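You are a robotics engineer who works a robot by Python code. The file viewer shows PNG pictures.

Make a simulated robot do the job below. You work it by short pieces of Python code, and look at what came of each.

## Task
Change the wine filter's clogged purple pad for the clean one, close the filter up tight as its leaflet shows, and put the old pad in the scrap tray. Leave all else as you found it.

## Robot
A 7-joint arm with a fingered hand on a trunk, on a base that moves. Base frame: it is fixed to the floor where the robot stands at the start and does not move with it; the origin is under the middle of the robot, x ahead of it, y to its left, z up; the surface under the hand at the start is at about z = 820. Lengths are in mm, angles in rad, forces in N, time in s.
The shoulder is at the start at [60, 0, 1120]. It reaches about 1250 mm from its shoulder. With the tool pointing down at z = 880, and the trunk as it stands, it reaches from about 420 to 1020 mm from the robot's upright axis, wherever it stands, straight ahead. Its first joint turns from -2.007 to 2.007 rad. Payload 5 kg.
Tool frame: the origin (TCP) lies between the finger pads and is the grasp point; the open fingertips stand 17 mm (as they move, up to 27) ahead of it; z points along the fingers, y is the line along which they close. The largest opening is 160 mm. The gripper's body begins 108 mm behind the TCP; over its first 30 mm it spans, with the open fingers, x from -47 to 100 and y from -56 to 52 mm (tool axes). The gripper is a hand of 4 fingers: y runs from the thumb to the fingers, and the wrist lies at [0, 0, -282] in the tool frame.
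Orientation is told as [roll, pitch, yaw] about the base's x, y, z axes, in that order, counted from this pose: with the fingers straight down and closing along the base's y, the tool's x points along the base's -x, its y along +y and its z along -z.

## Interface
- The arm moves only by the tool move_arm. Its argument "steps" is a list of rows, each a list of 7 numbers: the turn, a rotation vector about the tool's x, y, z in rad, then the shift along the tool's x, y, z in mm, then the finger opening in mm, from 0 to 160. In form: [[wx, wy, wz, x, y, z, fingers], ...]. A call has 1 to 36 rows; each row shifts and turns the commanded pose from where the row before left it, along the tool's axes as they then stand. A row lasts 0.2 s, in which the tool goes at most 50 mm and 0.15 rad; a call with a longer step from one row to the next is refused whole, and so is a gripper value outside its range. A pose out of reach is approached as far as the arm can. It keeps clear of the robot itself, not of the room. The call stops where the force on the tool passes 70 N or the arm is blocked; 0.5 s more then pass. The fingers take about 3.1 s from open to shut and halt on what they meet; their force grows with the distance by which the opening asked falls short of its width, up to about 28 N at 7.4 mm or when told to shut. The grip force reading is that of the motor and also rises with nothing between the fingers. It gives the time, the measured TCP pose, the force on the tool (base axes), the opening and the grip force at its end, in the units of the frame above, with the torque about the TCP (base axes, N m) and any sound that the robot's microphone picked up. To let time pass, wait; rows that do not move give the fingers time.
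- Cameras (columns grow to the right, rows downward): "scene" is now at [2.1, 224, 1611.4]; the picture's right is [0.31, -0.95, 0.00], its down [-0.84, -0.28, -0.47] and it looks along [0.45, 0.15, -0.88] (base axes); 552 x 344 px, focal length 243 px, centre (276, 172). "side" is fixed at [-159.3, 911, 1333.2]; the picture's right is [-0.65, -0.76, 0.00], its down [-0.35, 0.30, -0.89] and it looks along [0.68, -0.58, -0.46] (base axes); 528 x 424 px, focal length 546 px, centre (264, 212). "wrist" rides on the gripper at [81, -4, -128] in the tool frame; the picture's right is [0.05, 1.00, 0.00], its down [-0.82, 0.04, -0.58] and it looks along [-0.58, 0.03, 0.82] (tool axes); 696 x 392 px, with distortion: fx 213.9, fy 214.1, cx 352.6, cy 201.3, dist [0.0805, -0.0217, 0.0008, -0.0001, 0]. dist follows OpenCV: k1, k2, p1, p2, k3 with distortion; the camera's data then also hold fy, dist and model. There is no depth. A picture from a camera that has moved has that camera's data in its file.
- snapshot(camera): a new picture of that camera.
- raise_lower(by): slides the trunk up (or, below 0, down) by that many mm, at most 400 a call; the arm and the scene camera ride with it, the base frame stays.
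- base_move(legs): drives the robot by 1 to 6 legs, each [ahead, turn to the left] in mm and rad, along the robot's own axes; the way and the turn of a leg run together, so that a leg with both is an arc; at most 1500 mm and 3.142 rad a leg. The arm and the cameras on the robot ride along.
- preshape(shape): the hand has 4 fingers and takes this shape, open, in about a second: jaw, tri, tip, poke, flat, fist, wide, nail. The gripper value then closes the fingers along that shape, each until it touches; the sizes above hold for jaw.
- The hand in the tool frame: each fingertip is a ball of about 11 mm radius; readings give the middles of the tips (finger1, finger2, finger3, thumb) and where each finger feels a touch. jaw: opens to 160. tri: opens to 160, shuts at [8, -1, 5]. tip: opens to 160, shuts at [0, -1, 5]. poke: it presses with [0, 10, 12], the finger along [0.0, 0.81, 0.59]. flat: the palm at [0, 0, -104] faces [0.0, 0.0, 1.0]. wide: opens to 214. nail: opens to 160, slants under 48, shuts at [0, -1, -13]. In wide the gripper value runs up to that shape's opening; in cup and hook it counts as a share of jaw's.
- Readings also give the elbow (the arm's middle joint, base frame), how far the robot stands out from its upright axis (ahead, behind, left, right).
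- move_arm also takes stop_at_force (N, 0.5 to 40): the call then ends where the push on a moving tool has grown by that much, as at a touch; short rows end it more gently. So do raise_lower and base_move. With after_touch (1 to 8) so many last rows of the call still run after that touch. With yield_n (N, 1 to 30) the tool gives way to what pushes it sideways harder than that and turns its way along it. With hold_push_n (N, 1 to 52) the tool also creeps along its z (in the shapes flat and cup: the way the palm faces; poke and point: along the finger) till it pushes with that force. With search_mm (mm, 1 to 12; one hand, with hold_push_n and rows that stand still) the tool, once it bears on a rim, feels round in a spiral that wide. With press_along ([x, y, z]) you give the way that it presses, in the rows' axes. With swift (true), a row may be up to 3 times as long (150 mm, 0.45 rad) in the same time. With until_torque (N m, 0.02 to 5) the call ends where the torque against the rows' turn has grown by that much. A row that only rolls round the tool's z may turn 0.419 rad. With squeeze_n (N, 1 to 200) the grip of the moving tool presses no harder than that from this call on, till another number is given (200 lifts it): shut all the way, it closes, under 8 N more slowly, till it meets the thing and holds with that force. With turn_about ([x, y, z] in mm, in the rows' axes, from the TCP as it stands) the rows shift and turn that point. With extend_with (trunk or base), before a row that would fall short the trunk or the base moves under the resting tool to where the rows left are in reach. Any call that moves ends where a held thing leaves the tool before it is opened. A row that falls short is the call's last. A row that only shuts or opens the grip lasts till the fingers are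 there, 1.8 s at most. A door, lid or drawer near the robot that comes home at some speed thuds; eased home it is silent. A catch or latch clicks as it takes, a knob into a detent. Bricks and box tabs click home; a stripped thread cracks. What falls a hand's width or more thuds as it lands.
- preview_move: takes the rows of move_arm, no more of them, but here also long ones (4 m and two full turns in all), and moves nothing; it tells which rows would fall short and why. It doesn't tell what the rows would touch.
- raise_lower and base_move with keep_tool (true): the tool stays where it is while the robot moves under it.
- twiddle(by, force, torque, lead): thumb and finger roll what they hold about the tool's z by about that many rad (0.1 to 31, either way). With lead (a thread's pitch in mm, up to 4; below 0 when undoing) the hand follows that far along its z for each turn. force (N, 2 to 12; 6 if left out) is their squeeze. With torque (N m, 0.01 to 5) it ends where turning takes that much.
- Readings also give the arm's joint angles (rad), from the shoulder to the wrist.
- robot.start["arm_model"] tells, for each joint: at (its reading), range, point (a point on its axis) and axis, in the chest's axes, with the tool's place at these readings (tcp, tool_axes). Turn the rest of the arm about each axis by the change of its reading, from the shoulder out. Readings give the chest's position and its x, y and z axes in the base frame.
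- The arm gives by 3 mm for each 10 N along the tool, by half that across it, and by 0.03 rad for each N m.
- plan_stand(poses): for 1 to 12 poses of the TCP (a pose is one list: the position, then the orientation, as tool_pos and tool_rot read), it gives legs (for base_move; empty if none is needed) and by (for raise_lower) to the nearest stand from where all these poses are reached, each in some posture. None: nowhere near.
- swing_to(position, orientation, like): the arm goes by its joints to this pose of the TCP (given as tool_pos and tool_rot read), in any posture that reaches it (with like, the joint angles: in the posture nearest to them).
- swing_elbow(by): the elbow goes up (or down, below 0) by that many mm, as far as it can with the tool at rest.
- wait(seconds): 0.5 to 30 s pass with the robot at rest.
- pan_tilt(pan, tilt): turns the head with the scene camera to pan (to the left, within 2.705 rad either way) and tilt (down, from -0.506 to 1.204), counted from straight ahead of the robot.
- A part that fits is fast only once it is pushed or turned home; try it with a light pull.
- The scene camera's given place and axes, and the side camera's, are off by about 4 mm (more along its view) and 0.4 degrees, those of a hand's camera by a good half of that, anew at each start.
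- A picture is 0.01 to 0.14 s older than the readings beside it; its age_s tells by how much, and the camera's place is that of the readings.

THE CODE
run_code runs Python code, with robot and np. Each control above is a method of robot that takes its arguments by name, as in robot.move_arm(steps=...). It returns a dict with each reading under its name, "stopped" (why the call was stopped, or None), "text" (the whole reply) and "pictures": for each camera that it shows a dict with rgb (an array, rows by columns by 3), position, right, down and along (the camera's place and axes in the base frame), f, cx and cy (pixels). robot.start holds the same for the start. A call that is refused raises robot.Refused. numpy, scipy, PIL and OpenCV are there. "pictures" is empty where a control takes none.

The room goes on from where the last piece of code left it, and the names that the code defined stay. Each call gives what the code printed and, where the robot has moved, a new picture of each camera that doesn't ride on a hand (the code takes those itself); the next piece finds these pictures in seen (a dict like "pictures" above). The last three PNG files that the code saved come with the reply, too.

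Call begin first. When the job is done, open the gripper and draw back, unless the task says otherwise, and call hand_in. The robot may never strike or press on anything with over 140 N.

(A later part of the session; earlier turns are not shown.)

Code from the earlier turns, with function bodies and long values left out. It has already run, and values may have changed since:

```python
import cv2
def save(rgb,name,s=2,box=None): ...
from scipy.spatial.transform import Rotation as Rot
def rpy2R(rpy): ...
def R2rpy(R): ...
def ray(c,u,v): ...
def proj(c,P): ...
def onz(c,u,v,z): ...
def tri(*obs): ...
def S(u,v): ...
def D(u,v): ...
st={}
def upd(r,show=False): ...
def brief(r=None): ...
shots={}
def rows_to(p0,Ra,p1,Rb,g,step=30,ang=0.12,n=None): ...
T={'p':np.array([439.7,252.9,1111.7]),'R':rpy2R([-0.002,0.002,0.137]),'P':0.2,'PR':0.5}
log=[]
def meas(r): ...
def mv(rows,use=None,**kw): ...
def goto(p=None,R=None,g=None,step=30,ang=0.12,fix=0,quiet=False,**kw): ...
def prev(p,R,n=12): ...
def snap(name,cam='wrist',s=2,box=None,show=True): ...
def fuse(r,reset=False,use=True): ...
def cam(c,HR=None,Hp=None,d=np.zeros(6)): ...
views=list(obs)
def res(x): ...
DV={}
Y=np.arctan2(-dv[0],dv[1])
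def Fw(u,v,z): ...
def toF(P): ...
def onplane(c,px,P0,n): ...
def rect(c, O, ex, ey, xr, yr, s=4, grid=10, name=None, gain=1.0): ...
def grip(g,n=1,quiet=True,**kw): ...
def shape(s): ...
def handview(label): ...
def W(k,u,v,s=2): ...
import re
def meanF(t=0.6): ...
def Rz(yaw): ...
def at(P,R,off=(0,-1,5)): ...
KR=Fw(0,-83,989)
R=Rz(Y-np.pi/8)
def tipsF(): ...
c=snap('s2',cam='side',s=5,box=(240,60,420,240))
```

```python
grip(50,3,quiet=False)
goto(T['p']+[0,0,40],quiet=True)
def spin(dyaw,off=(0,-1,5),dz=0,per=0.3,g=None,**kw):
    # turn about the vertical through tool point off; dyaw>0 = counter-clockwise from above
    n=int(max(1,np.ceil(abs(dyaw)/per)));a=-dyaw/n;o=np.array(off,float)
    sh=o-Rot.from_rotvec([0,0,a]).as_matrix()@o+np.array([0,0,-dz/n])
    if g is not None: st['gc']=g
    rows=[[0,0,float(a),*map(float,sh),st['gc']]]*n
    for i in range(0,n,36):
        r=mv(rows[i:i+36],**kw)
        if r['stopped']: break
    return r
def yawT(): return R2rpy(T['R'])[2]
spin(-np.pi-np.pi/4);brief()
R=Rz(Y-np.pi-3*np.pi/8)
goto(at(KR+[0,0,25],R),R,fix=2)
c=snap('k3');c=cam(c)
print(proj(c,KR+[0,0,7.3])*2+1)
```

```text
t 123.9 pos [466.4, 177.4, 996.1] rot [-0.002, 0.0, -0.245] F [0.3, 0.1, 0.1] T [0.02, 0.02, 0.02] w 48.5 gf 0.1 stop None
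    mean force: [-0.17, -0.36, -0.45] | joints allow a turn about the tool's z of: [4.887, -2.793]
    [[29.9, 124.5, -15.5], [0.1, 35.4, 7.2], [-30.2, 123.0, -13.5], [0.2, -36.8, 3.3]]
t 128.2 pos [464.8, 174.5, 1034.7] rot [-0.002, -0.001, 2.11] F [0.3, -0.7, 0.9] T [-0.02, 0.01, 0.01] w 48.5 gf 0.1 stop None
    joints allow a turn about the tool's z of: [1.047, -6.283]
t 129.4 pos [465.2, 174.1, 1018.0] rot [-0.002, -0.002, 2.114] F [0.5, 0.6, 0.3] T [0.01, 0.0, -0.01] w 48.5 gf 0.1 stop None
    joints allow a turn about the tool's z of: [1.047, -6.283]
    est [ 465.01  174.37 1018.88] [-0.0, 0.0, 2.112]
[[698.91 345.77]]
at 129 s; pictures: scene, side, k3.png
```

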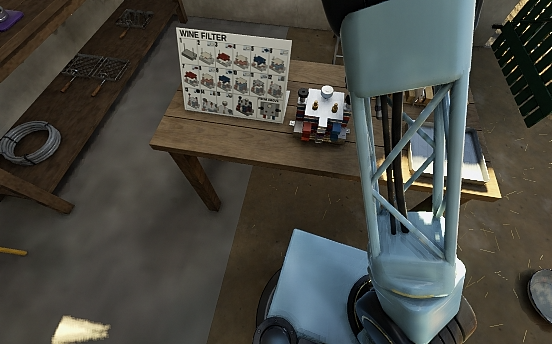

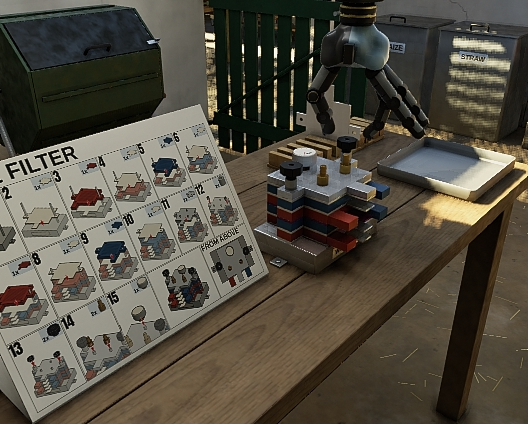

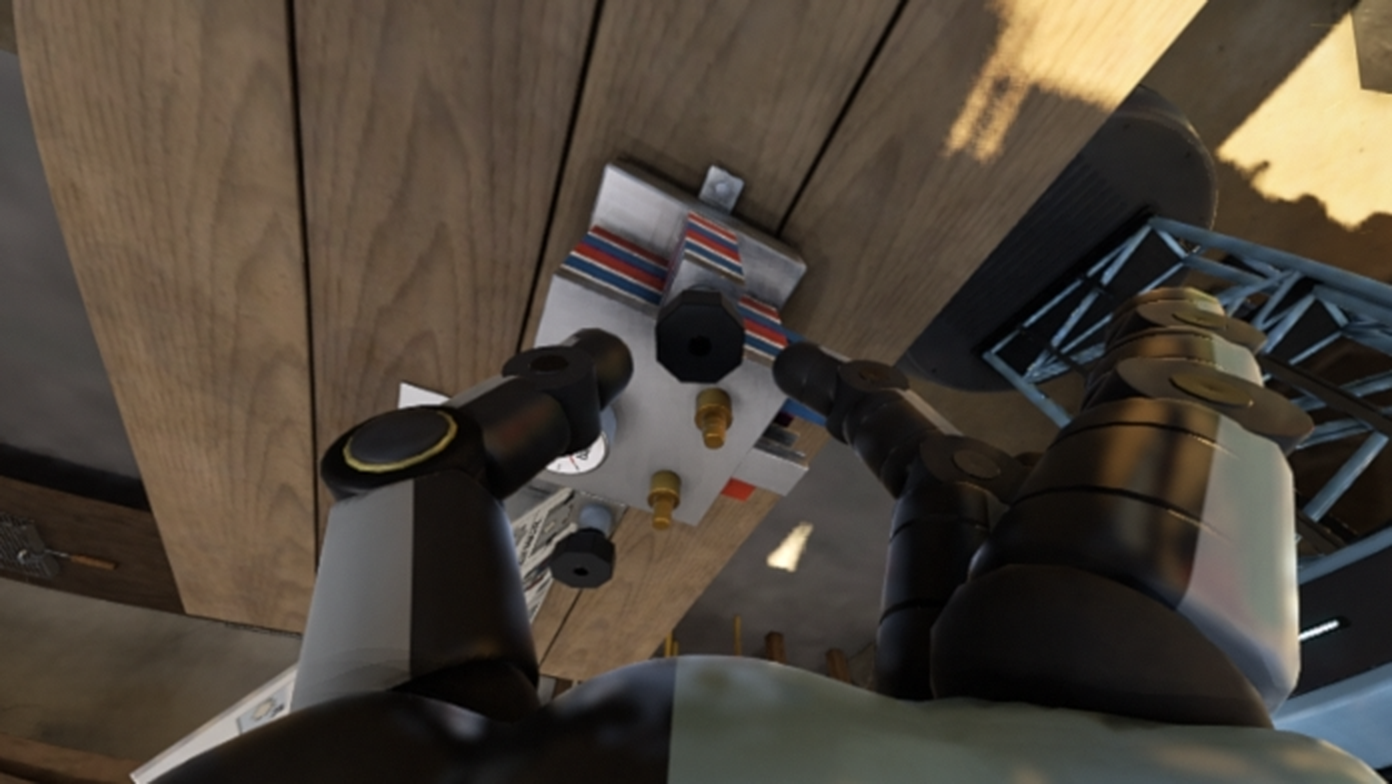

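```python
goto(at(KR,R),R,step=10,stop_at_force=6,quiet=True)
grip(20,3,quiet=False)
print(meanF())
for i in range(10):
    r=spin(0.05)
    print(round(yawT(),3),r['tool_rot'][2],r['wrist_torque'],r['contact_force'],r['gripper_width'],r['fingertips'][1],r['fingertips'][3],r.get('sound'))
c=snap('k4',s=4,box=(250,100,450,260))
```

```text
t 132.5 pos [465.4, 174.4, 993.5] rot [-0.002, -0.002, 2.114] F [2.6, 2.5, -0.1] T [-0.01, -0.03, 0.02] w 32.4 gf 28.0 stop None
    mean force: [1.89, 0.79, 0.17] | touch: [-, [0.0, 17.5, 5.1], -, [0.4, -18.4, 3.0]] | joints allow a turn about the tool's z of: [1.047, -6.283]
    [[29.6, 101.1, 2.3], [-0.3, 23.8, 5.2], [-29.4, 108.3, -0.7], [0.1, -28.5, 3.1]]
[2.66 1.43 0.08]
2.162 2.161 [-0.03, 0.04, -0.11] [3.5, 0.4, 0.6] 32.4 [-0.3, 23.8, 5.2] [0.1, -28.5, 3.1] None
2.212 2.212 [0.0, -0.01, -0.16] [1.2, 2.6, -0.2] 32.4 [-0.3, 23.8, 5.2] [0.1, -28.5, 3.1] None
2.261 2.258 [0.03, 0.02, -0.1] [2.5, 0.6, -0.2] 32.4 [-0.3, 23.8, 5.2] [0.1, -28.5, 3.1] None
2.311 2.306 [-0.01, -0.02, -0.1] [2.1, 0.8, 0.4] 32.4 [-0.3, 23.8, 5.2] [-0.6, -26.9, 2.9] None
2.361 2.355 [-0.02, -0.02, -0.07] [4.0, -1.5, 1.0] 32.2 [-0.3, 23.8, 5.2] [-0.6, -26.9, 2.9] None
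2.41 2.405 [-0.01, 0.03, -0.1] [2.9, 0.4, -0.5] 32.2 [-0.3, 23.8, 5.2] [-0.6, -26.9, 2.9] None
2.459 2.452 [-0.03, 0.02, -0.09] [0.9, 0.6, 0.0] 31.9 [-0.3, 23.8, 5.2] [-0.6, -26.9, 2.9] None
2.509 2.507 [-0.02, 0.03, -0.1] [3.1, 0.5, 0.3] 31.9 [-0.3, 23.8, 5.2] [-0.6, -26.9, 2.9] None
2.559 2.554 [0.0, -0.03, -0.08] [4.0, -0.7, 0.3] 31.9 [-0.3, 23.8, 5.2] [-0.6, -26.9, 2.9] None
2.608 2.606 [0.01, 0.02, -0.08] [0.7, 0.7, 0.3] 32.0 [-0.3, 23.8, 5.2] [-0.6, -26.9, 2.9] None
at 138 s; pictures: scene, side, k4.png
```

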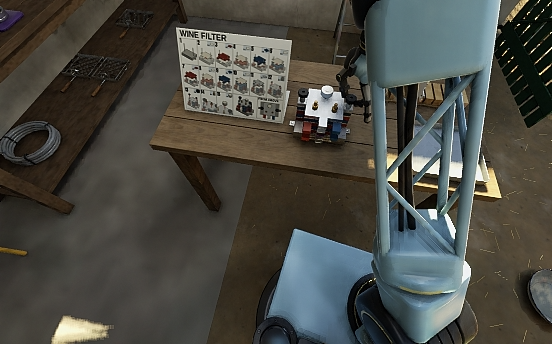

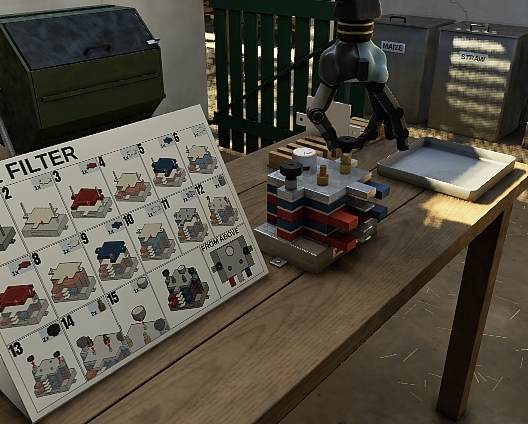

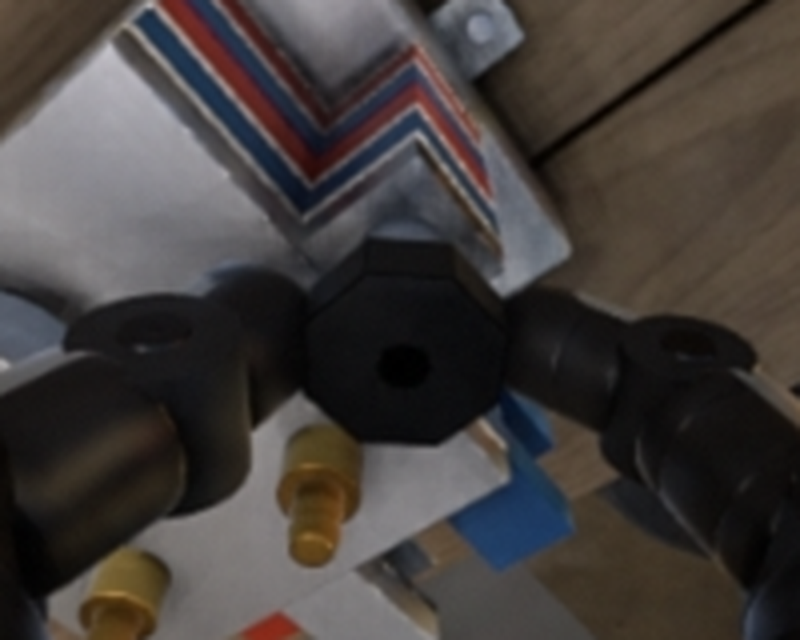

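```python
turned={'R':0.5,'L':0}
for i in range(6):
    r=spin(0.44,per=0.15);turned['R']+=0.44
    F=meanF()
    print(round(yawT(),3),r['tool_pos'],r['wrist_torque'],F,r['gripper_width'],r.get('touch'))
c=snap('k5',s=4,box=(250,100,450,260))
```

```text
3.049 [465.9, 175.6, 994.4] [-0.04, 0.0, -0.09] [2.61 1.33 0.23] 32.0 [None, [0.2, 16.6, 4.4], None, [0.7, -18.1, 3.6]]
-2.794 [467.0, 175.5, 993.3] [-0.01, -0.03, -0.09] [ 1.62  2.32 -0.1 ] 32.0 [None, [-0.8, 17.0, 5.5], None, [0.1, -17.7, 4.2]]
-2.354 [467.0, 175.8, 993.4] [-0.05, -0.01, -0.07] [ 2.42  2.09 -0.06] 32.0 [None, [0.0, 17.3, 4.9], None, [0.5, -18.0, 2.3]]
-1.914 [466.7, 176.0, 993.5] [0.0, -0.01, -0.07] [ 1.72  3.51 -0.57] 31.6 [None, [-0.1, 17.3, 5.1], None, [-0.2, -17.5, 4.6]]
-1.474 [465.5, 176.9, 993.7] [0.03, -0.06, -0.04] [-1.42  2.44  0.17] 31.5 [None, [0.3, 16.9, 5.0], None, [0.6, -18.0, 2.8]]
-1.034 [465.2, 176.8, 993.8] [0.04, -0.02, -0.05] [-1.78  2.51  0.23] 31.5 [None, [-0.4, 17.1, 4.8], None, [-0.3, -18.4, 4.5]]
at 147 s; pictures: scene, side, k5.png
```

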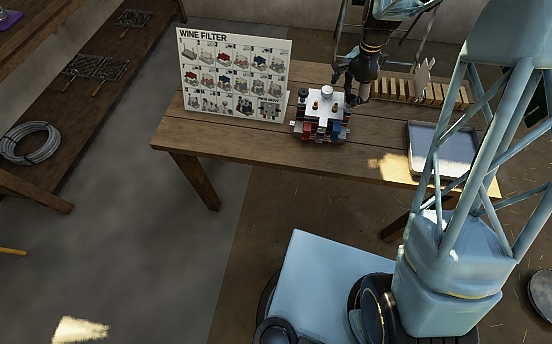

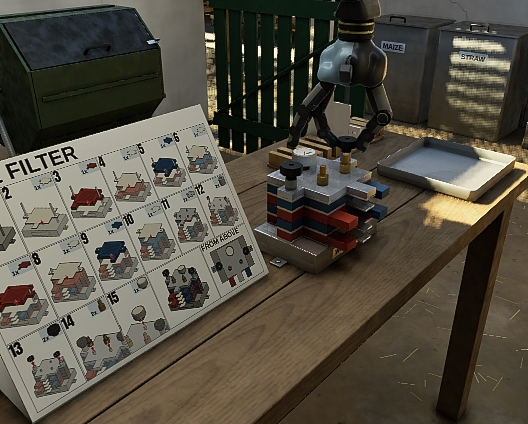

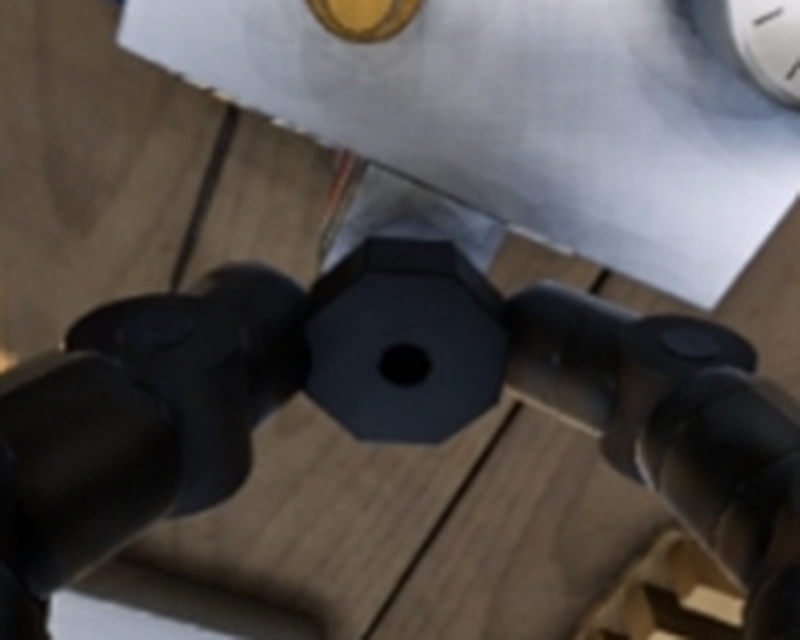

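```python
def up(dz,step=2,**kw):
    n=int(max(1,np.ceil(abs(dz)/step)))
    d=T['R'].T@np.array([0,0,dz/n])
    return mv([[0,0,0,*map(float,d),st['gc']]]*n,**kw)
for d in [0.5,0.5,0.5,0.5,-1,-1,-0.5,-0.5,1]:
    up(d,use=False);print(d,T['p'],meanF(),st['r']['tool_pos'])
```

```text
0.5 [466.61 176.26 994.36] [-3.71  1.32 -0.39] [465.3, 176.9, 993.9]
0.5 [466.61 176.26 994.86] [-2.04  2.17 -0.37] [465.2, 176.9, 993.9]
0.5 [466.61 176.26 995.36] [-1.65  2.14 -2.12] [465.2, 176.9, 994.0]
0.5 [466.61 176.26 995.86] [-2.    2.43 -3.7 ] [465.5, 177.1, 994.7]
-1 [466.61 176.26 994.86] [-4.4   1.78 -2.37] [465.6, 177.1, 994.6]
-1 [466.61 176.26 993.86] [-5.24  3.46  0.3 ] [465.7, 177.0, 994.4]
-0.5 [466.61 176.26 993.36] [-2.5   3.12  0.37] [465.5, 177.1, 994.4]
-0.5 [466.61 176.26 992.86] [-2.24  2.3   0.32] [465.5, 177.1, 994.3]
1 [466.61 176.26 993.86] [-2.01  2.29 -0.12] [465.5, 177.0, 994.4]
at 156 s; pictures: scene, side
```

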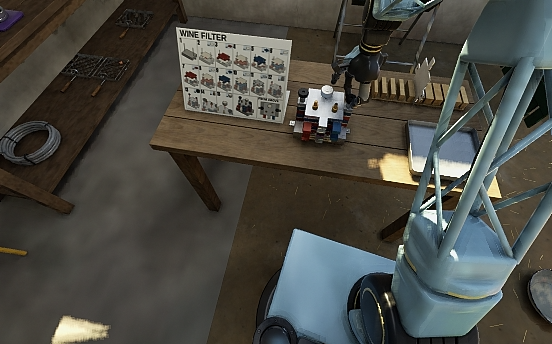

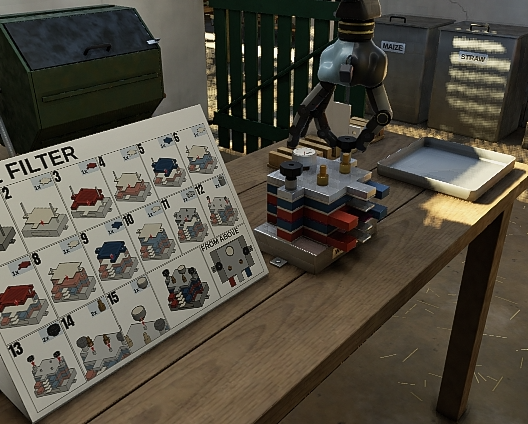

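```python
def pulltest(maxd=4.2,lim=2.5):
    z0=T['p'][2]
    while T['p'][2]-z0<maxd-0.01:
        up(0.7,use=False);F=meanF(0.5)
        if F[2]<-lim:
            zc=T['p'][2]+F[2]*0.3
            return False,zc,F
    return True,T['p'][2],F
def stroke(K,side,yaw0,z,dyaw=np.pi,dz=0.8):
    grip(46,2)
    d=(yaw0-yawT()+np.pi)%(2*np.pi)-np.pi
    if d*dyaw>0 and abs(d)>1: d-=np.sign(dyaw)*2*np.pi
    spin(d,per=0.4)
    R=Rz(yaw0);goto(at([K[0],K[1],z-5],R),R,quiet=True)
    grip(20,3)
    r=spin(dyaw,per=0.25,dz=dz);turned[side]+=dyaw
    return r
zt=994.5
for i in range(3):
    r=stroke(KR,'R',Y-np.pi-3*np.pi/8,zt)
    F=meanF();free,zc,F2=pulltest()
    print(round(turned['R']/2/np.pi,2),r['wrist_torque'],F,r['gripper_width'],'free',free,'z',zt,zc,F2,r['stopped'])
    c=snap('k6',show=False)
    if free: break
    up(-1.5,use=False);zt+=0.7
c=snap('k6',s=4,box=(250,100,450,260))
c=snap('s2',cam='side',s=5,box=(240,60,420,240))
```

```text
1.0 [0.03, -0.03, -0.02] [-1.62  4.5  -2.58] 31.7 free False z 994.5 995.1810830267336 [-1.55  4.4  -3.01] None
1.5 [0.13, -0.13, -0.06] [ 0.85  9.13 -0.13] 30.2 free False z 995.2 997.0284968354615 [ 0.55  6.88 -4.17] None
2.0 [0.09, -0.15, -0.05] [-1.8   9.34 -2.74] 32.8 free False z 995.9000000000001 996.7275833511612 [-0.46  9.51 -3.03] None
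at 193 s; pictures: scene, side, k6.png, s2.png
```

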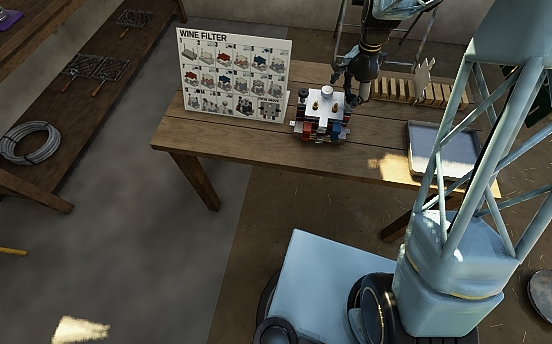

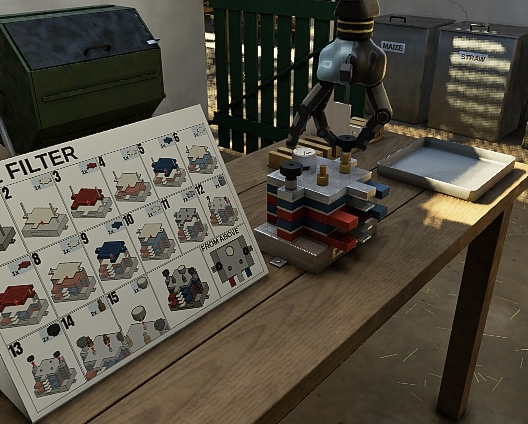

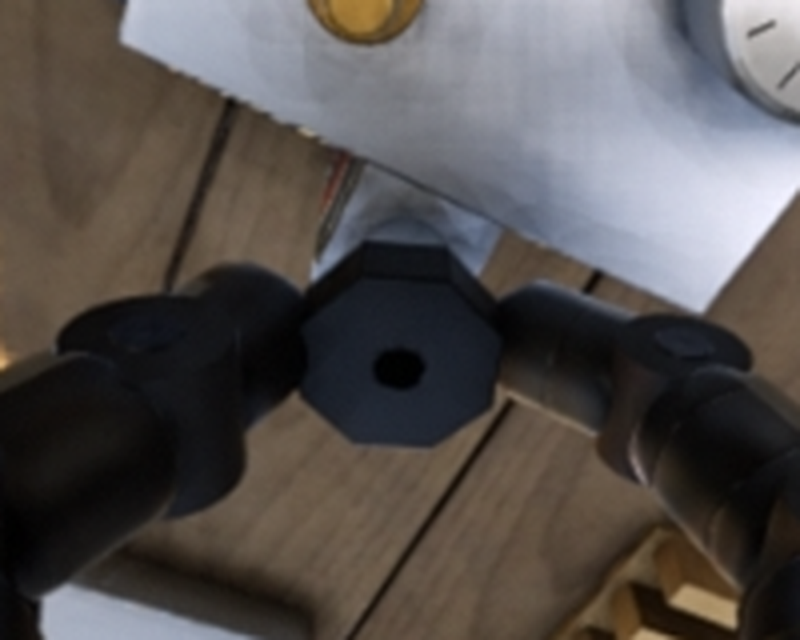

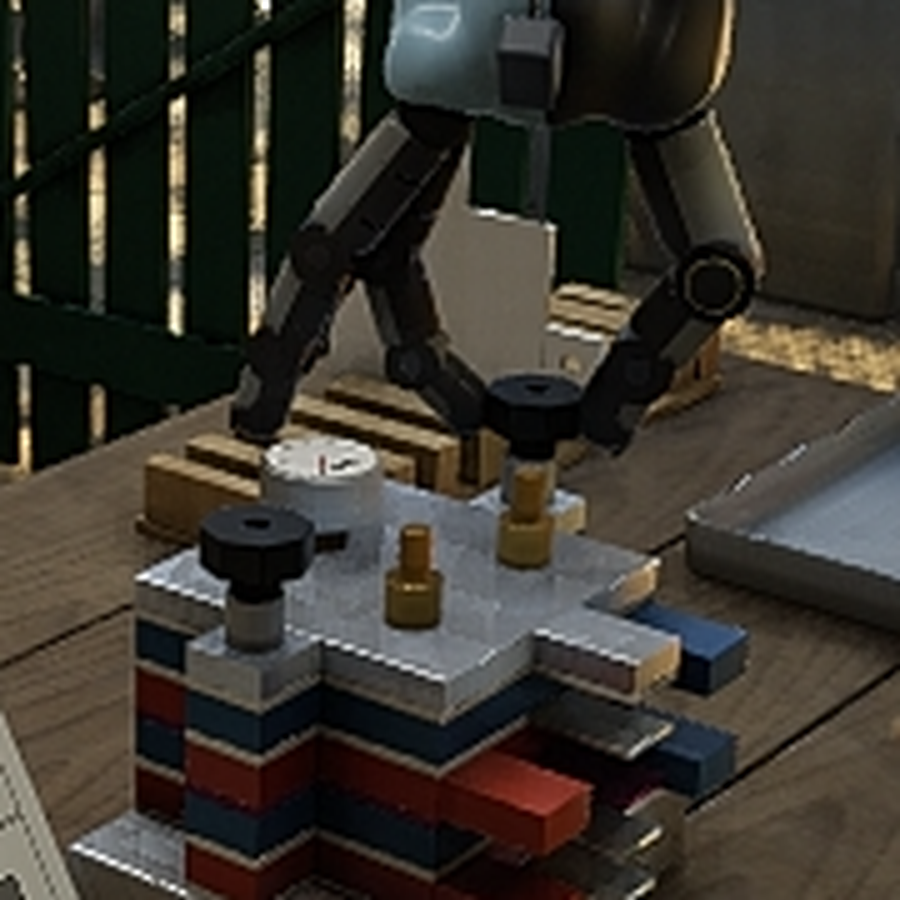

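```python
print(T['p'],st['r']['tool_pos'],st['r']['fingertips'],st['r']['touch'])
up(-1.5,use=False)
grip(46,2);print(meanF(),T['p'],st['r']['tool_pos'],st['r']['tool_rot'],R2rpy(T['R']).round(3).tolist())
c=snap('k7',s=2)
print(np.array([l[0] for l in log[-14:]]))
print(st['r']['text'])
```

```text
[466.67 174.98 996.14] [465.8, 177.2, 996.5] [[30.8, 94.2, 4.9], [0.0, 22.8, 5.5], [-30.0, 98.9, 3.2], [-0.4, -28.2, 3.2]] [None, [0.3, 16.3, 4.6], None, [-0.1, -19.2, 3.1]]
[0.06 0.15 0.  ] [466.67 174.98 994.64] [466.6, 177.9, 996.1] [0.004, 0.001, -1.013] [-0.001, -0.0, -1.028]
[[ 0.41  0.34 -0.47]
 [ 0.39  0.37 -0.31]
 [ 0.3   1.16  0.13]
 [ 0.25  1.31  0.21]
 [-0.1   1.38  0.49]
 [ 0.58  1.05 -0.67]
 [-1.64  1.3  -0.19]
 [-1.6   0.62 -0.07]
 [-2.19 -0.83  0.74]
 [ 0.11  0.09  0.5 ]
 [-0.71 -1.12  0.62]
 [-2.09 -2.21  1.1 ]
 [-0.85 -2.05  0.92]
 [-0.19 -2.71  1.4 ]]
time_s: 196.6
tool_pos: [466.6, 177.9, 996.1]
tool_rot: [0.004, 0.001, -1.013]
contact_force: [0.2, 0.2, -0.5]
mean force: [0.06, 0.15, 0.0]
wrist_torque: [-0.03, -0.02, 0.01]
gripper_width: 45.1
grasp_force: 0.2
shape: tip
fingertips: [[29.7, 124.9, -15.1], [0.7, 32.7, 7.2], [-30.4, 125.0, -15.6], [0.0, -36.2, 4.4]]
joint angles: [-0.325, 0.459, -0.051, 1.833, 0.031, 0.848, -0.298]
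elbow: [105.8, 80.6, 1550.6]
trunk travel left (down, up): [-475.0, 515.0]
robot x, y, heading: [-206.3, 1.9, 0.0]
stands out: [810.0, 310.0, 359.0, 350.0]
chest position: [-205.1, 0.5, 1120.0]
chest axes: [[1.0, -0.0001, -0.0001], [0.0001, 1.0, -0.0002], [0.0001, 0.0002, 1.0]]
head pan, tilt: [0.319, 1.075]
at 197 s; pictures: scene, side, k7.png
```

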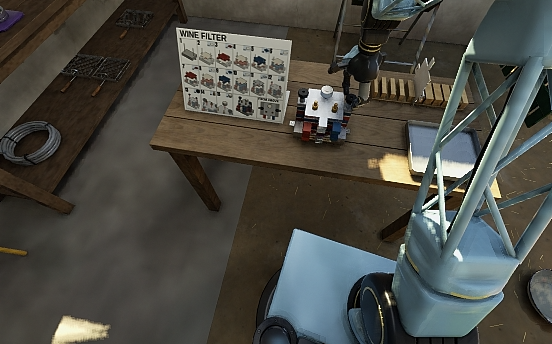

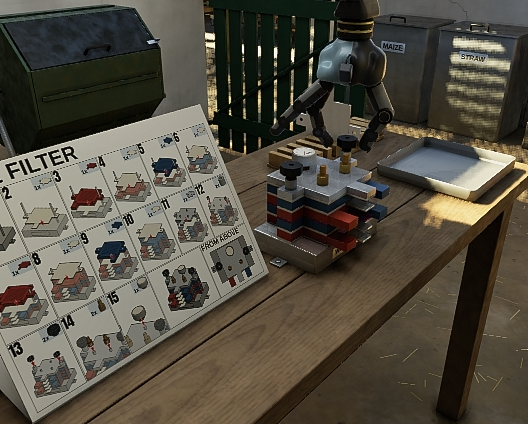

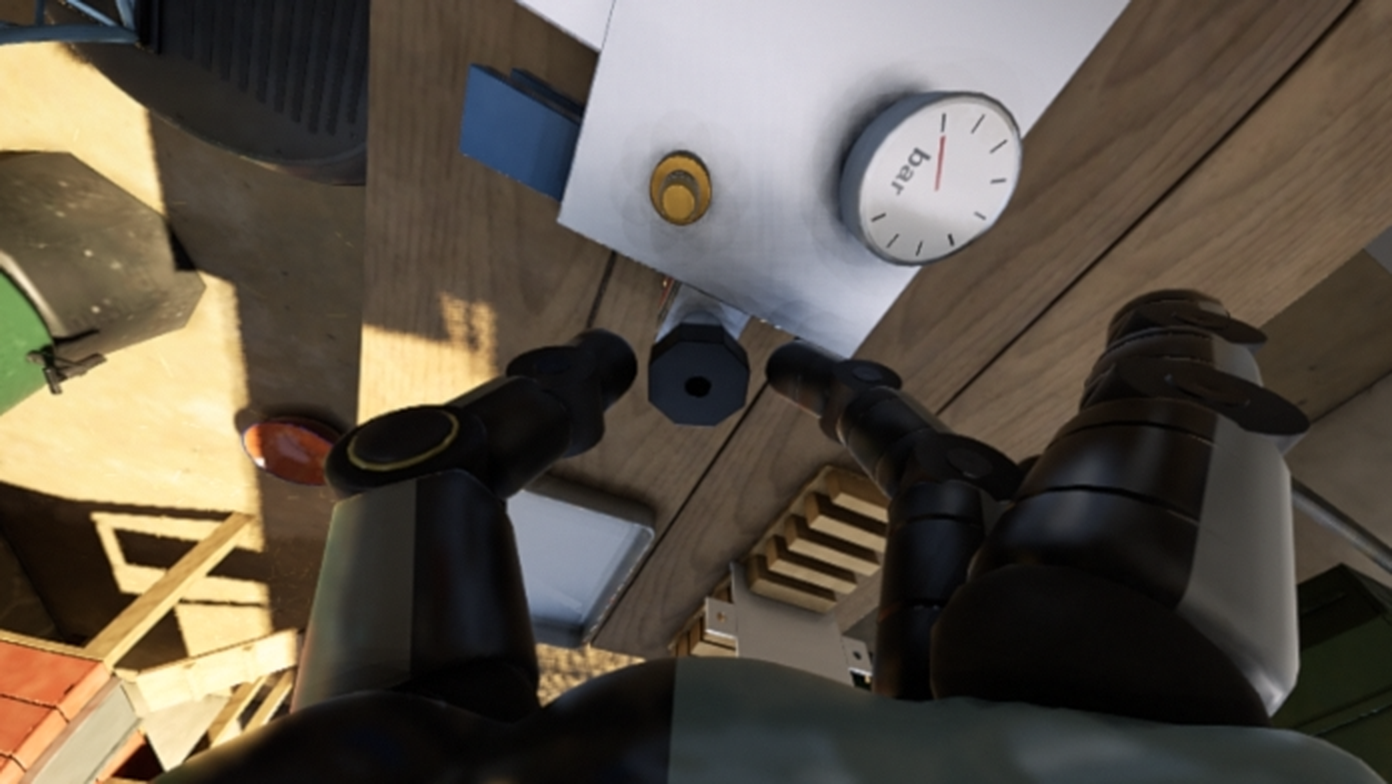

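```python
def camM(c):
    o=dict(c);o['Tp']=c['mp'];o['TR']=c['mR'];return cam(o)
for f in (cam,camM):
    c=f(shots['k7'])
    print(f.__name__,toF(onz(c,697/2-.5,386/2-.5,999.3)),toF(onz(c,557/2-.5,220/2-.5,953.5)),toF(onz(c,850/2-.5,359/2-.5,953.5)))
for k in views[:5]:
    c=shots[k];print(k,DV[k][:3],c['mp']-c['Tp'],DV[k][3:]*1000,Rot.from_matrix(c['TR'].T@c['mR']).as_rotvec()*1000)
print(robot.preview_move(steps=[[0,0,0,0,0,0,46]])['text'])
print([T['p']+T['R']@np.array(f) for f in st['r']['fingertips']])
print([st['p']+st['R']@np.array(f) for f in st['r']['fingertips']])
```

```text
cam [  0.29 -84.98 999.3 ] [-65.44 -68.23 953.5 ] [ 68.42 -69.14 953.5 ]
camM [  1.05 -82.95 999.3 ] [-65.36 -66.63 953.5 ] [ 69.78 -65.68 953.5 ]
m1 [-0.25 -0.44 -0.39] [-0.42  0.25 -0.59] [0.86 0.28 0.2 ] [3.7  2.23 2.96]
m2 [ 0.23  0.17 -0.17] [-0.17  0.77 -0.34] [-0.76 -0.63 -1.9 ] [-2.45  0.82 -5.71]
m3 [-0.08  0.7   0.19] [ 0.09 -0.17 -0.09] [-0.47 -0.29  0.47] [-1.7  -0.    0.68]
m4 [ 0.13  0.21 -0.1 ] [ 0.44  0.35 -0.62] [0.29 0.01 0.8 ] [2.  3.  1.2]
m5 [ 0.09 -0.25  0.44] [ 1.34 -0.09  0.71] [0.3  1.09 0.32] [-0.   -2.   -2.59]
every row is in reach
fingertips at the last pose, as now bent (base frame): [[557.0, 265.0, 1010.0], [495.0, 192.0, 989.0], [589.0, 214.0, 1010.0], [436.0, 156.0, 992.0]]
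[array([ 558.3 ,  264.92, 1009.63]), array([494.31, 192.46, 987.41]), array([ 589.42,  213.51, 1010.14]), array([435.67, 156.28, 990.27])]
[array([ 556.8 ,  269.16, 1011.73]), array([493.99, 195.82, 989.03]), array([ 588.7 ,  218.23, 1012.17]), array([435.9 , 158.75, 991.56])]
at 197 s; pictures: scene, side
```

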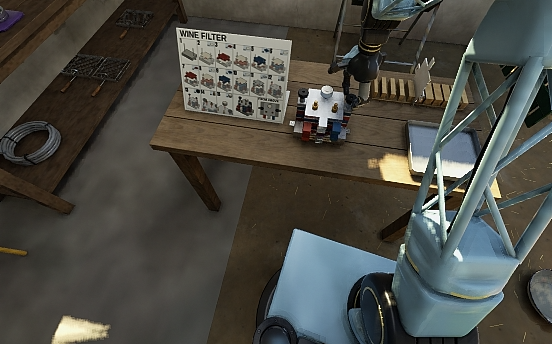

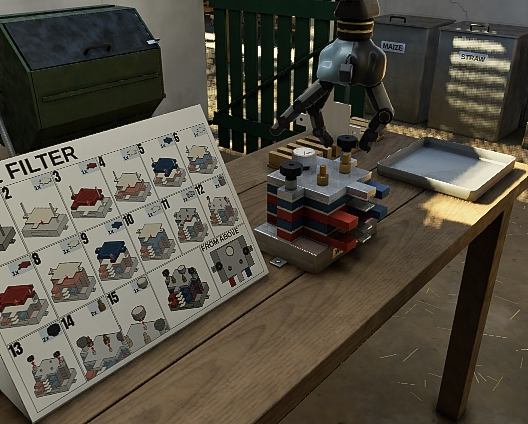

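```python
def pv_tips(rows):
    t=robot.preview_move(steps=rows)['text']
    return np.array(eval(re.search(r'base frame\): (\[\[.*?\]\])',t).group(1))),t
def sync(rot=True,verbose=False):
    g=st['gc'];ft=np.array(st['r']['fingertips'])
    A=[];B=[]
    for d in ([(120,0,0),(-120,0,0),(0,120,0),(0,-120,0),(0,0,-120.3),(0.3,0.4,0.5)] if rot else [(0,0,0),(0.4,0.3,-0.5)]):
        tp,t=pv_tips([[0,0,0,*d,g]])
        A+=list(ft+np.array(d));B+=list(tp)
    A=np.array(A);B=np.array(B)
    R=Rot.align_vectors(B-B.mean(0),A-A.mean(0))[0].as_matrix() if rot else T['R']
    p=B.mean(0)-R@A.mean(0)
    if verbose: print('sync dp',p-T['p'],'dr',Rot.from_matrix(T['R'].T@R).as_rotvec()*1000,'res',np.abs(B-(A@R.T+p)).max())
    T['p'],T['R']=p,R
def mv(rows,use=None,**kw):
    r=upd(robot.move_arm(steps=rows,**kw))
    p,R=T['p'].copy(),T['R'].copy();A=0
    for w in rows:
        p=p+R@np.array(w[3:6]);R=R@Rot.from_rotvec(w[:3]).as_matrix();A+=np.linalg.norm(w[:3])
    if r['stopped'] or any(k in kw for k in('hold_push_n','yield_n','search_mm','turn_about')):
        sync(rot=(A>0.005 or 'yield_n' in kw))
    else:
        T['p'],T['R']=p,R
        e=st['p']-p
        if np.linalg.norm(e)>6: print('  ! big offset',e);sync(verbose=True)
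    return r
def dev(): return st['p']-T['p']
sync(verbose=True)
goto(T['p']+[0,0,25],quiet=True)
R=Rz(Y-np.pi+np.pi/8)
goto(at(KR+[0,0,28],R),R)
goto(at(KR+[0,0,3],R),R,step=10);print(dev())
grip(20,3);print(meanF(),dev())
c=snap('k8',s=4,box=(250,100,450,260))
```

```text
sync dp [-0.13 -0.61  1.14] dr [ 3.43 -2.22 -6.56] res 0.7704673125663248
t 200.4 pos [465.6, 174.3, 1021.9] rot [0.0, 0.003, -2.6] F [0.3, -0.2, 0.7] T [0.02, -0.02, 0.02] w 45.3 gf 0.0 stop None
    joints allow a turn about the tool's z of: [2.618, -5.236]
    est [ 466.36  174.06 1022.  ] [0.0, 0.0, -2.6]
t 201.4 pos [465.5, 173.6, 997.7] rot [-0.003, 0.003, -2.596] F [-0.4, -0.4, -0.6] T [0.02, -0.01, -0.01] w 45.3 gf 0.2 stop None
    joints allow a turn about the tool's z of: [2.618, -5.236]
    est [466.36 174.06 997.  ] [0.0, 0.0, -2.6]
[-0.86 -0.46  0.7 ]
[-1.55  0.44 -0.03] [-0.76  0.64 -0.9 ]
at 204 s; pictures: scene, side, k8.png
```

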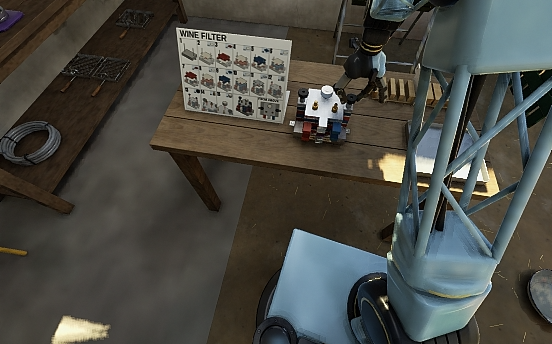

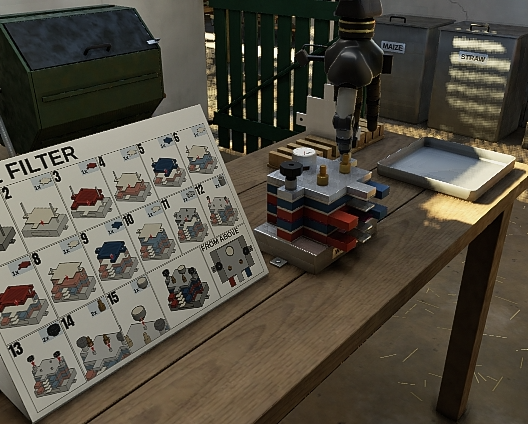

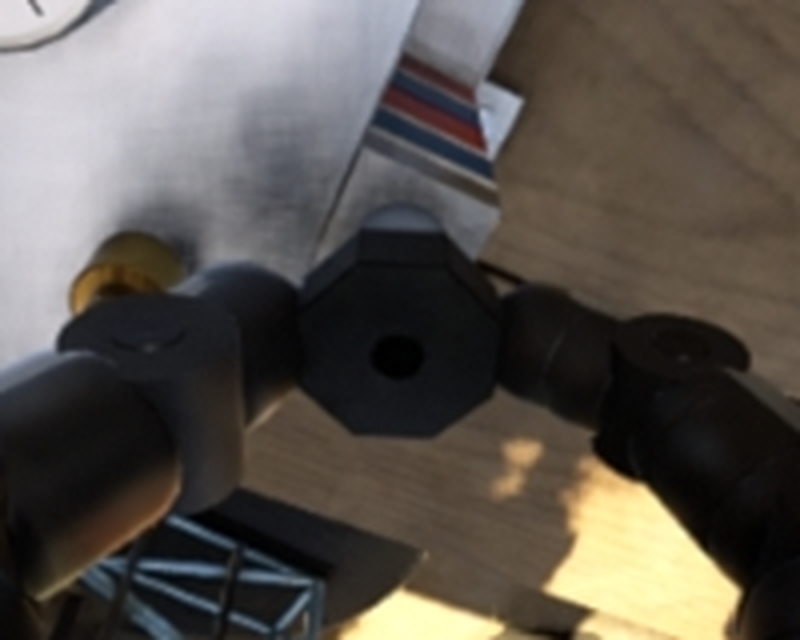

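```python
r=upd(robot.twiddle(by=-6.28,force=8,lead=-1.25));print(r['text'])
sync(verbose=True);st['gc']=r['gripper_width']
c=snap('k9',s=4,box=(250,100,450,260))
c=snap('s2',cam='side',s=5,box=(240,60,420,240))
```

```text
time_s: 239.8
tool_pos: [466.5, 175.6, 1000.1]
tool_rot: [0.019, -0.002, -2.602]
contact_force: [0.8, 0.3, 0.1]
mean force: [-0.23, -0.17, 0.07]
wrist_torque: [-0.01, 0.01, -0.02]
gripper_width: 39.1
grasp_force: 0.1
shape: tip
fingertips: [[30.0, 124.7, -14.8], [-0.1, 31.2, 6.9], [-30.3, 123.8, -14.3], [0.1, -33.3, 4.2]]
joint angles: [-0.393, 0.457, -0.131, 1.831, 0.052, 0.855, 1.272]
elbow: [96.0, 93.8, 1549.6]
trunk travel left (down, up): [-476.0, 514.0]
robot x, y, heading: [-206.3, 1.9, 0.0]
stands out: [777.0, 310.0, 359.0, 350.0]
chest position: [-205.1, 0.5, 1120.2]
chest axes: [[1.0, -0.0001, -0.0001], [0.0001, 1.0, -0.0002], [0.0001, 0.0002, 1.0]]
head pan, tilt: [0.319, 1.075]
fingers rolled: -6.283
strokes: 5
sync dp [-0.8   1.63  2.8 ] dr [-18.71  -0.98  -2.91] res 0.7234116771992376
at 240 s; pictures: scene, side, k9.png, s2.png
```

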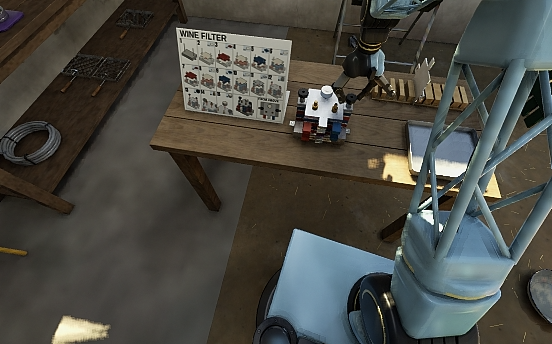

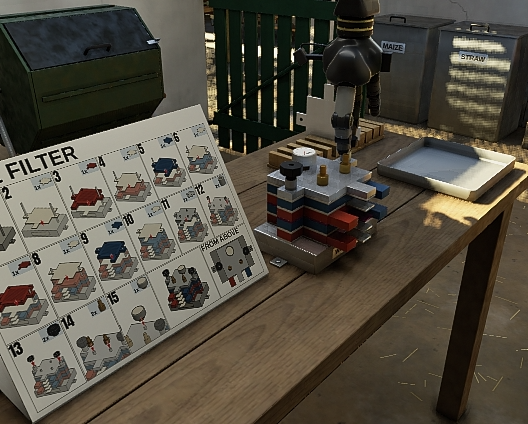

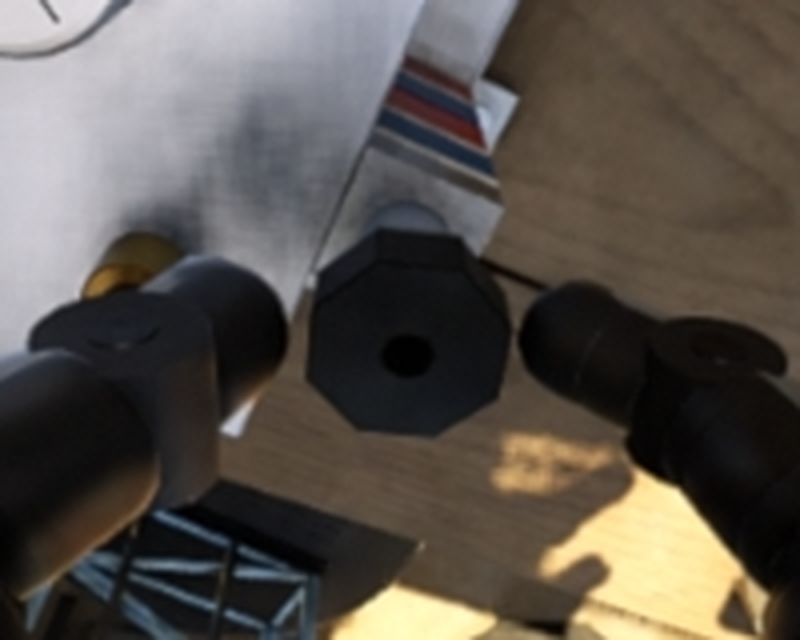

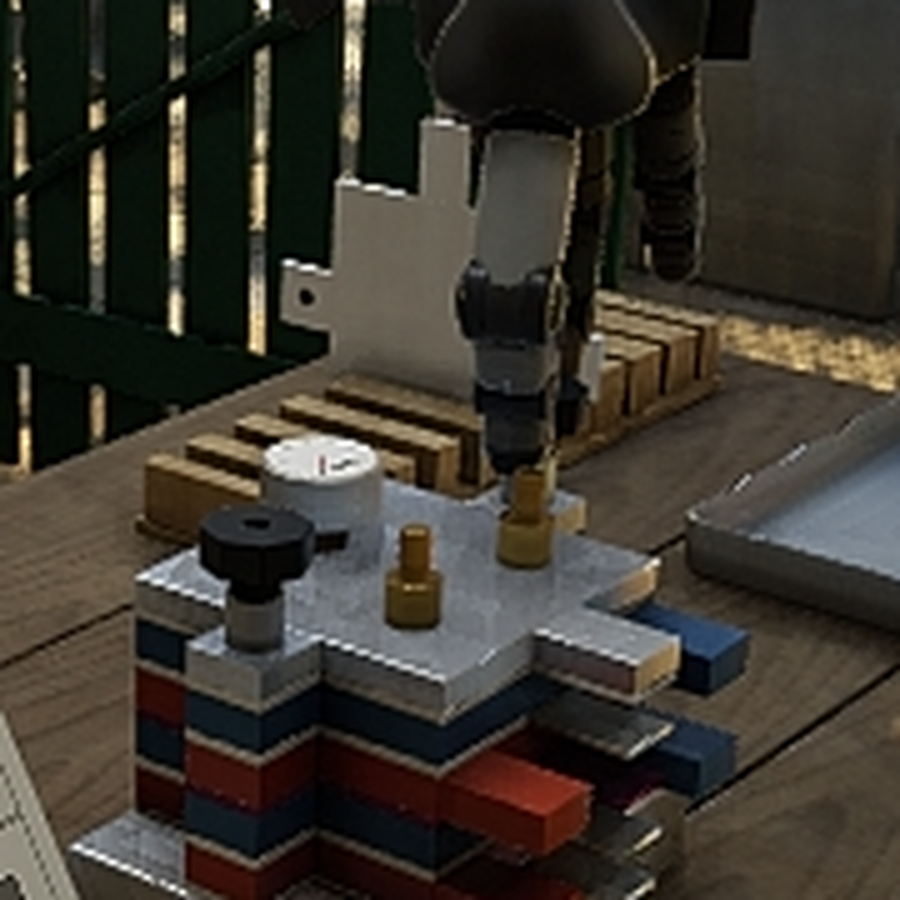

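```python
turned['R']+=2*np.pi
def darkspot(c,uv,r=9):
    g=cv2.GaussianBlur(c['rgb'].astype(np.float32).mean(2),(0,0),0.8)
    u0,v0=int(round(uv[0])),int(round(uv[1]));w=g[v0-r:v0+r+1,u0-r:u0+r+1]
    lo=np.percentile(w,5);hi=np.percentile(w,70);wt=np.clip((hi-w)/(hi-lo+1e-6)-0.35,0,0.5)
    n,lab=cv2.connectedComponents((wt>0).astype(np.uint8));k=np.argmax([0]+[wt[lab==i].sum() for i in range(1,n)]);wt=wt*(lab==k)
    yy,xx=np.mgrid[-r:r+1,-r:r+1];return np.array([u0+(wt*xx).sum()/wt.sum(),v0+(wt*yy).sum()/wt.sum()])
def knobz(c,K,z):
    c=camM(c);uv=darkspot(c,proj(c,[K[0],K[1],z])[0]);o,d=ray(c,*uv)
    t=((np.array(K[:2])-o[:2])@d[:2])/(d[:2]@d[:2]);P=o+t*d;return P[2],np.linalg.norm(P[:2]-K[:2])
for k in ['k2','k4','k5','k6','k8','k9']: print(k,knobz(shots[k],KR,998))
zt=998.5
for i in range(4):
    r=stroke(KR,'R',Y-np.pi-3*np.pi/8,zt)
    F=meanF();c=snap('k6',show=False);kz=knobz(c,KR,zt+3);free,zc,F2=pulltest()
    print(round(turned['R']/2/np.pi,2),r['wrist_torque'],F,r['gripper_width'],'free',free,'z',zt,round(zc,1),F2,r['stopped'],kz,dev())
    if free: break
    up(-1.5,use=False);zt+=0.75
c=snap('k6',s=4,box=(250,100,450,260))
c=snap('s2',cam='side',s=5,box=(240,60,420,240))
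```

```text
k2 (np.float64(999.1677194280137), np.float64(1.3060742630370463))
k4 (np.float64(999.9021980246389), np.float64(0.0011371677788395266))
k5 (np.float64(995.3695031410964), np.float64(1.0879190863067714))
k6 (np.float64(999.4171079427977), np.float64(0.761460907346207))
k8 (np.float64(998.5898353776295), np.float64(0.5450856338436476))
k9 (np.float64(1000.2816709058078), np.float64(0.8967029816986075))
3.5 [0.07, -0.08, 0.0] [-1.44 -0.96 -1.51] 29.5 free False z 998.5 999.0 [-1.48 -1.09 -3.24] None (np.float64(1000.5963410361385), np.float64(0.6090925247893847)) [-0.6   0.26 -1.6 ]
4.0 [0.03, -0.07, -0.04] [2.16 2.32 0.04] 29.7 free False z 999.25 1000.9 [ 1.7   4.24 -4.32] None (np.float64(998.8571139457981), np.float64(1.893292777770531)) [-0.5   1.76 -1.85]
4.5 [0.01, -0.07, -0.02] [3.07 2.43 0.02] 29.3 free True z 1000.0 1005.0 [-0.37  0.26  0.05] None (np.float64(1006.5300395352742), np.float64(0.4268853246801761)) [-2.    0.56  1.3 ]
at 281 s; pictures: scene, side, k6.png, s2.png
```

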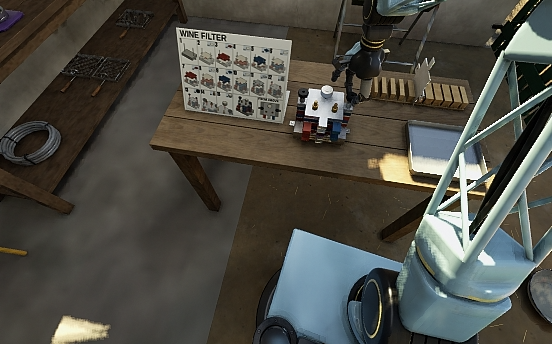

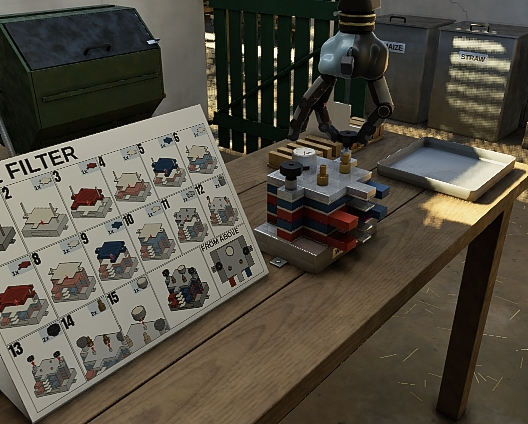

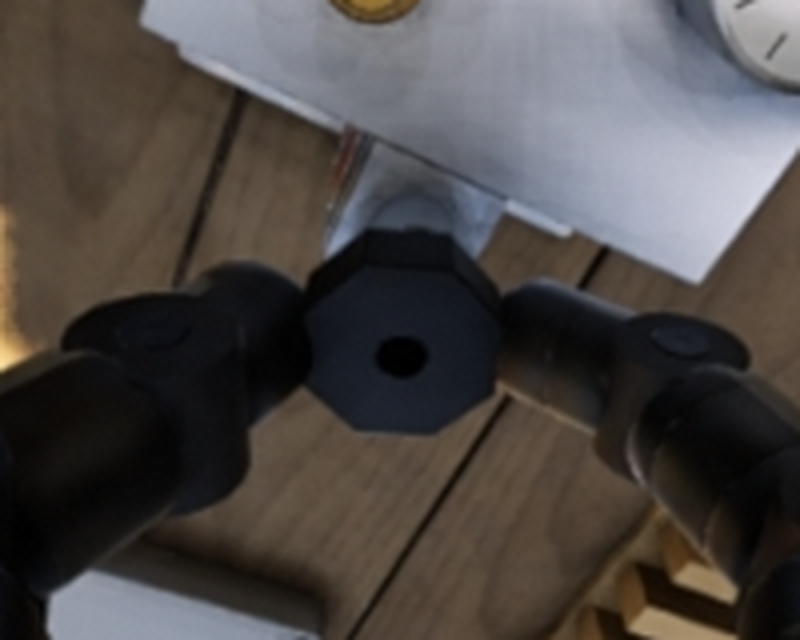

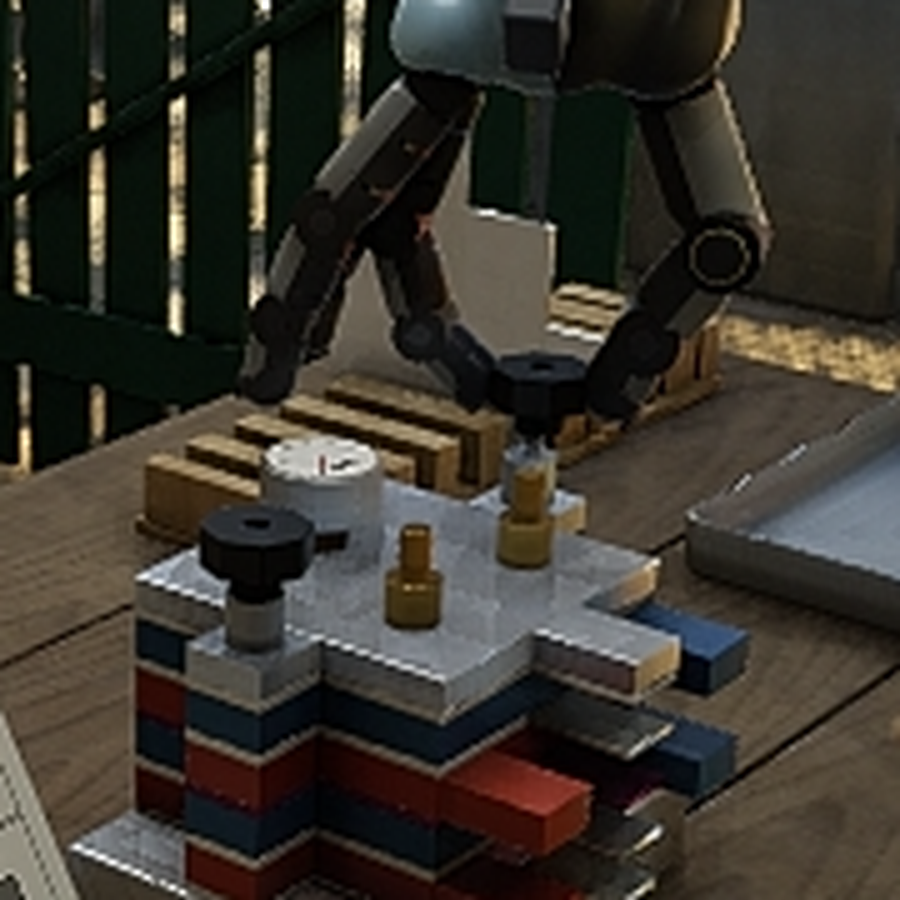

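```python
st['Rk']=dict(p=T['p'].copy(),R=T['R'].copy())
up(20,step=4,stop_at_force=5);brief()
c=snap('k10',s=4,box=(250,60,450,260))
goto(T['p']+[0,0,40],quiet=True)
RP=Rz(Y+np.pi/2)
spots={'kR':Fw(-140,410,820),'kL':Fw(-140,340,820),'sR':Fw(-140,270,820),'sL':Fw(-140,200,820)}
goto([300,300,1070],Rz(Y+0.2),quiet=True)
goto(at(spots['kR']+[0,0,120],RP),RP)
print(st['r']['joint angles'])
c=snap('k11')
```

```text
t 282.2 pos [465.4, 175.7, 1027.1] rot [0.003, -0.001, -1.03] F [-0.9, -0.3, -0.6] T [-0.03, 0.03, 0.02] w 29.3 gf 28.2 stop None
    touch: [-, [-0.2, 16.6, 6.1], -, [-0.1, -18.9, 3.7]] | joints allow a turn about the tool's z of: [4.189, -3.665]
t 288.8 pos [254.6, 639.8, 947.9] rot [0.006, 0.001, 1.718] F [1.3, -0.4, -0.5] T [0.03, -0.05, 0.03] w 29.3 gf 28.0 stop None
    touch: [-, [-0.6, 16.5, 6.0], -, [0.1, -18.6, 4.3]] | joints allow a turn about the tool's z of: [5.934, -1.396]
    est [253.4  641.61 945.  ] [0.0, 0.0, 1.719]
[-0.553, 0.84, 0.735, 1.494, -0.607, 1.052, -1.857]
at 289 s; pictures: scene, side, k10.png, k11.png
```

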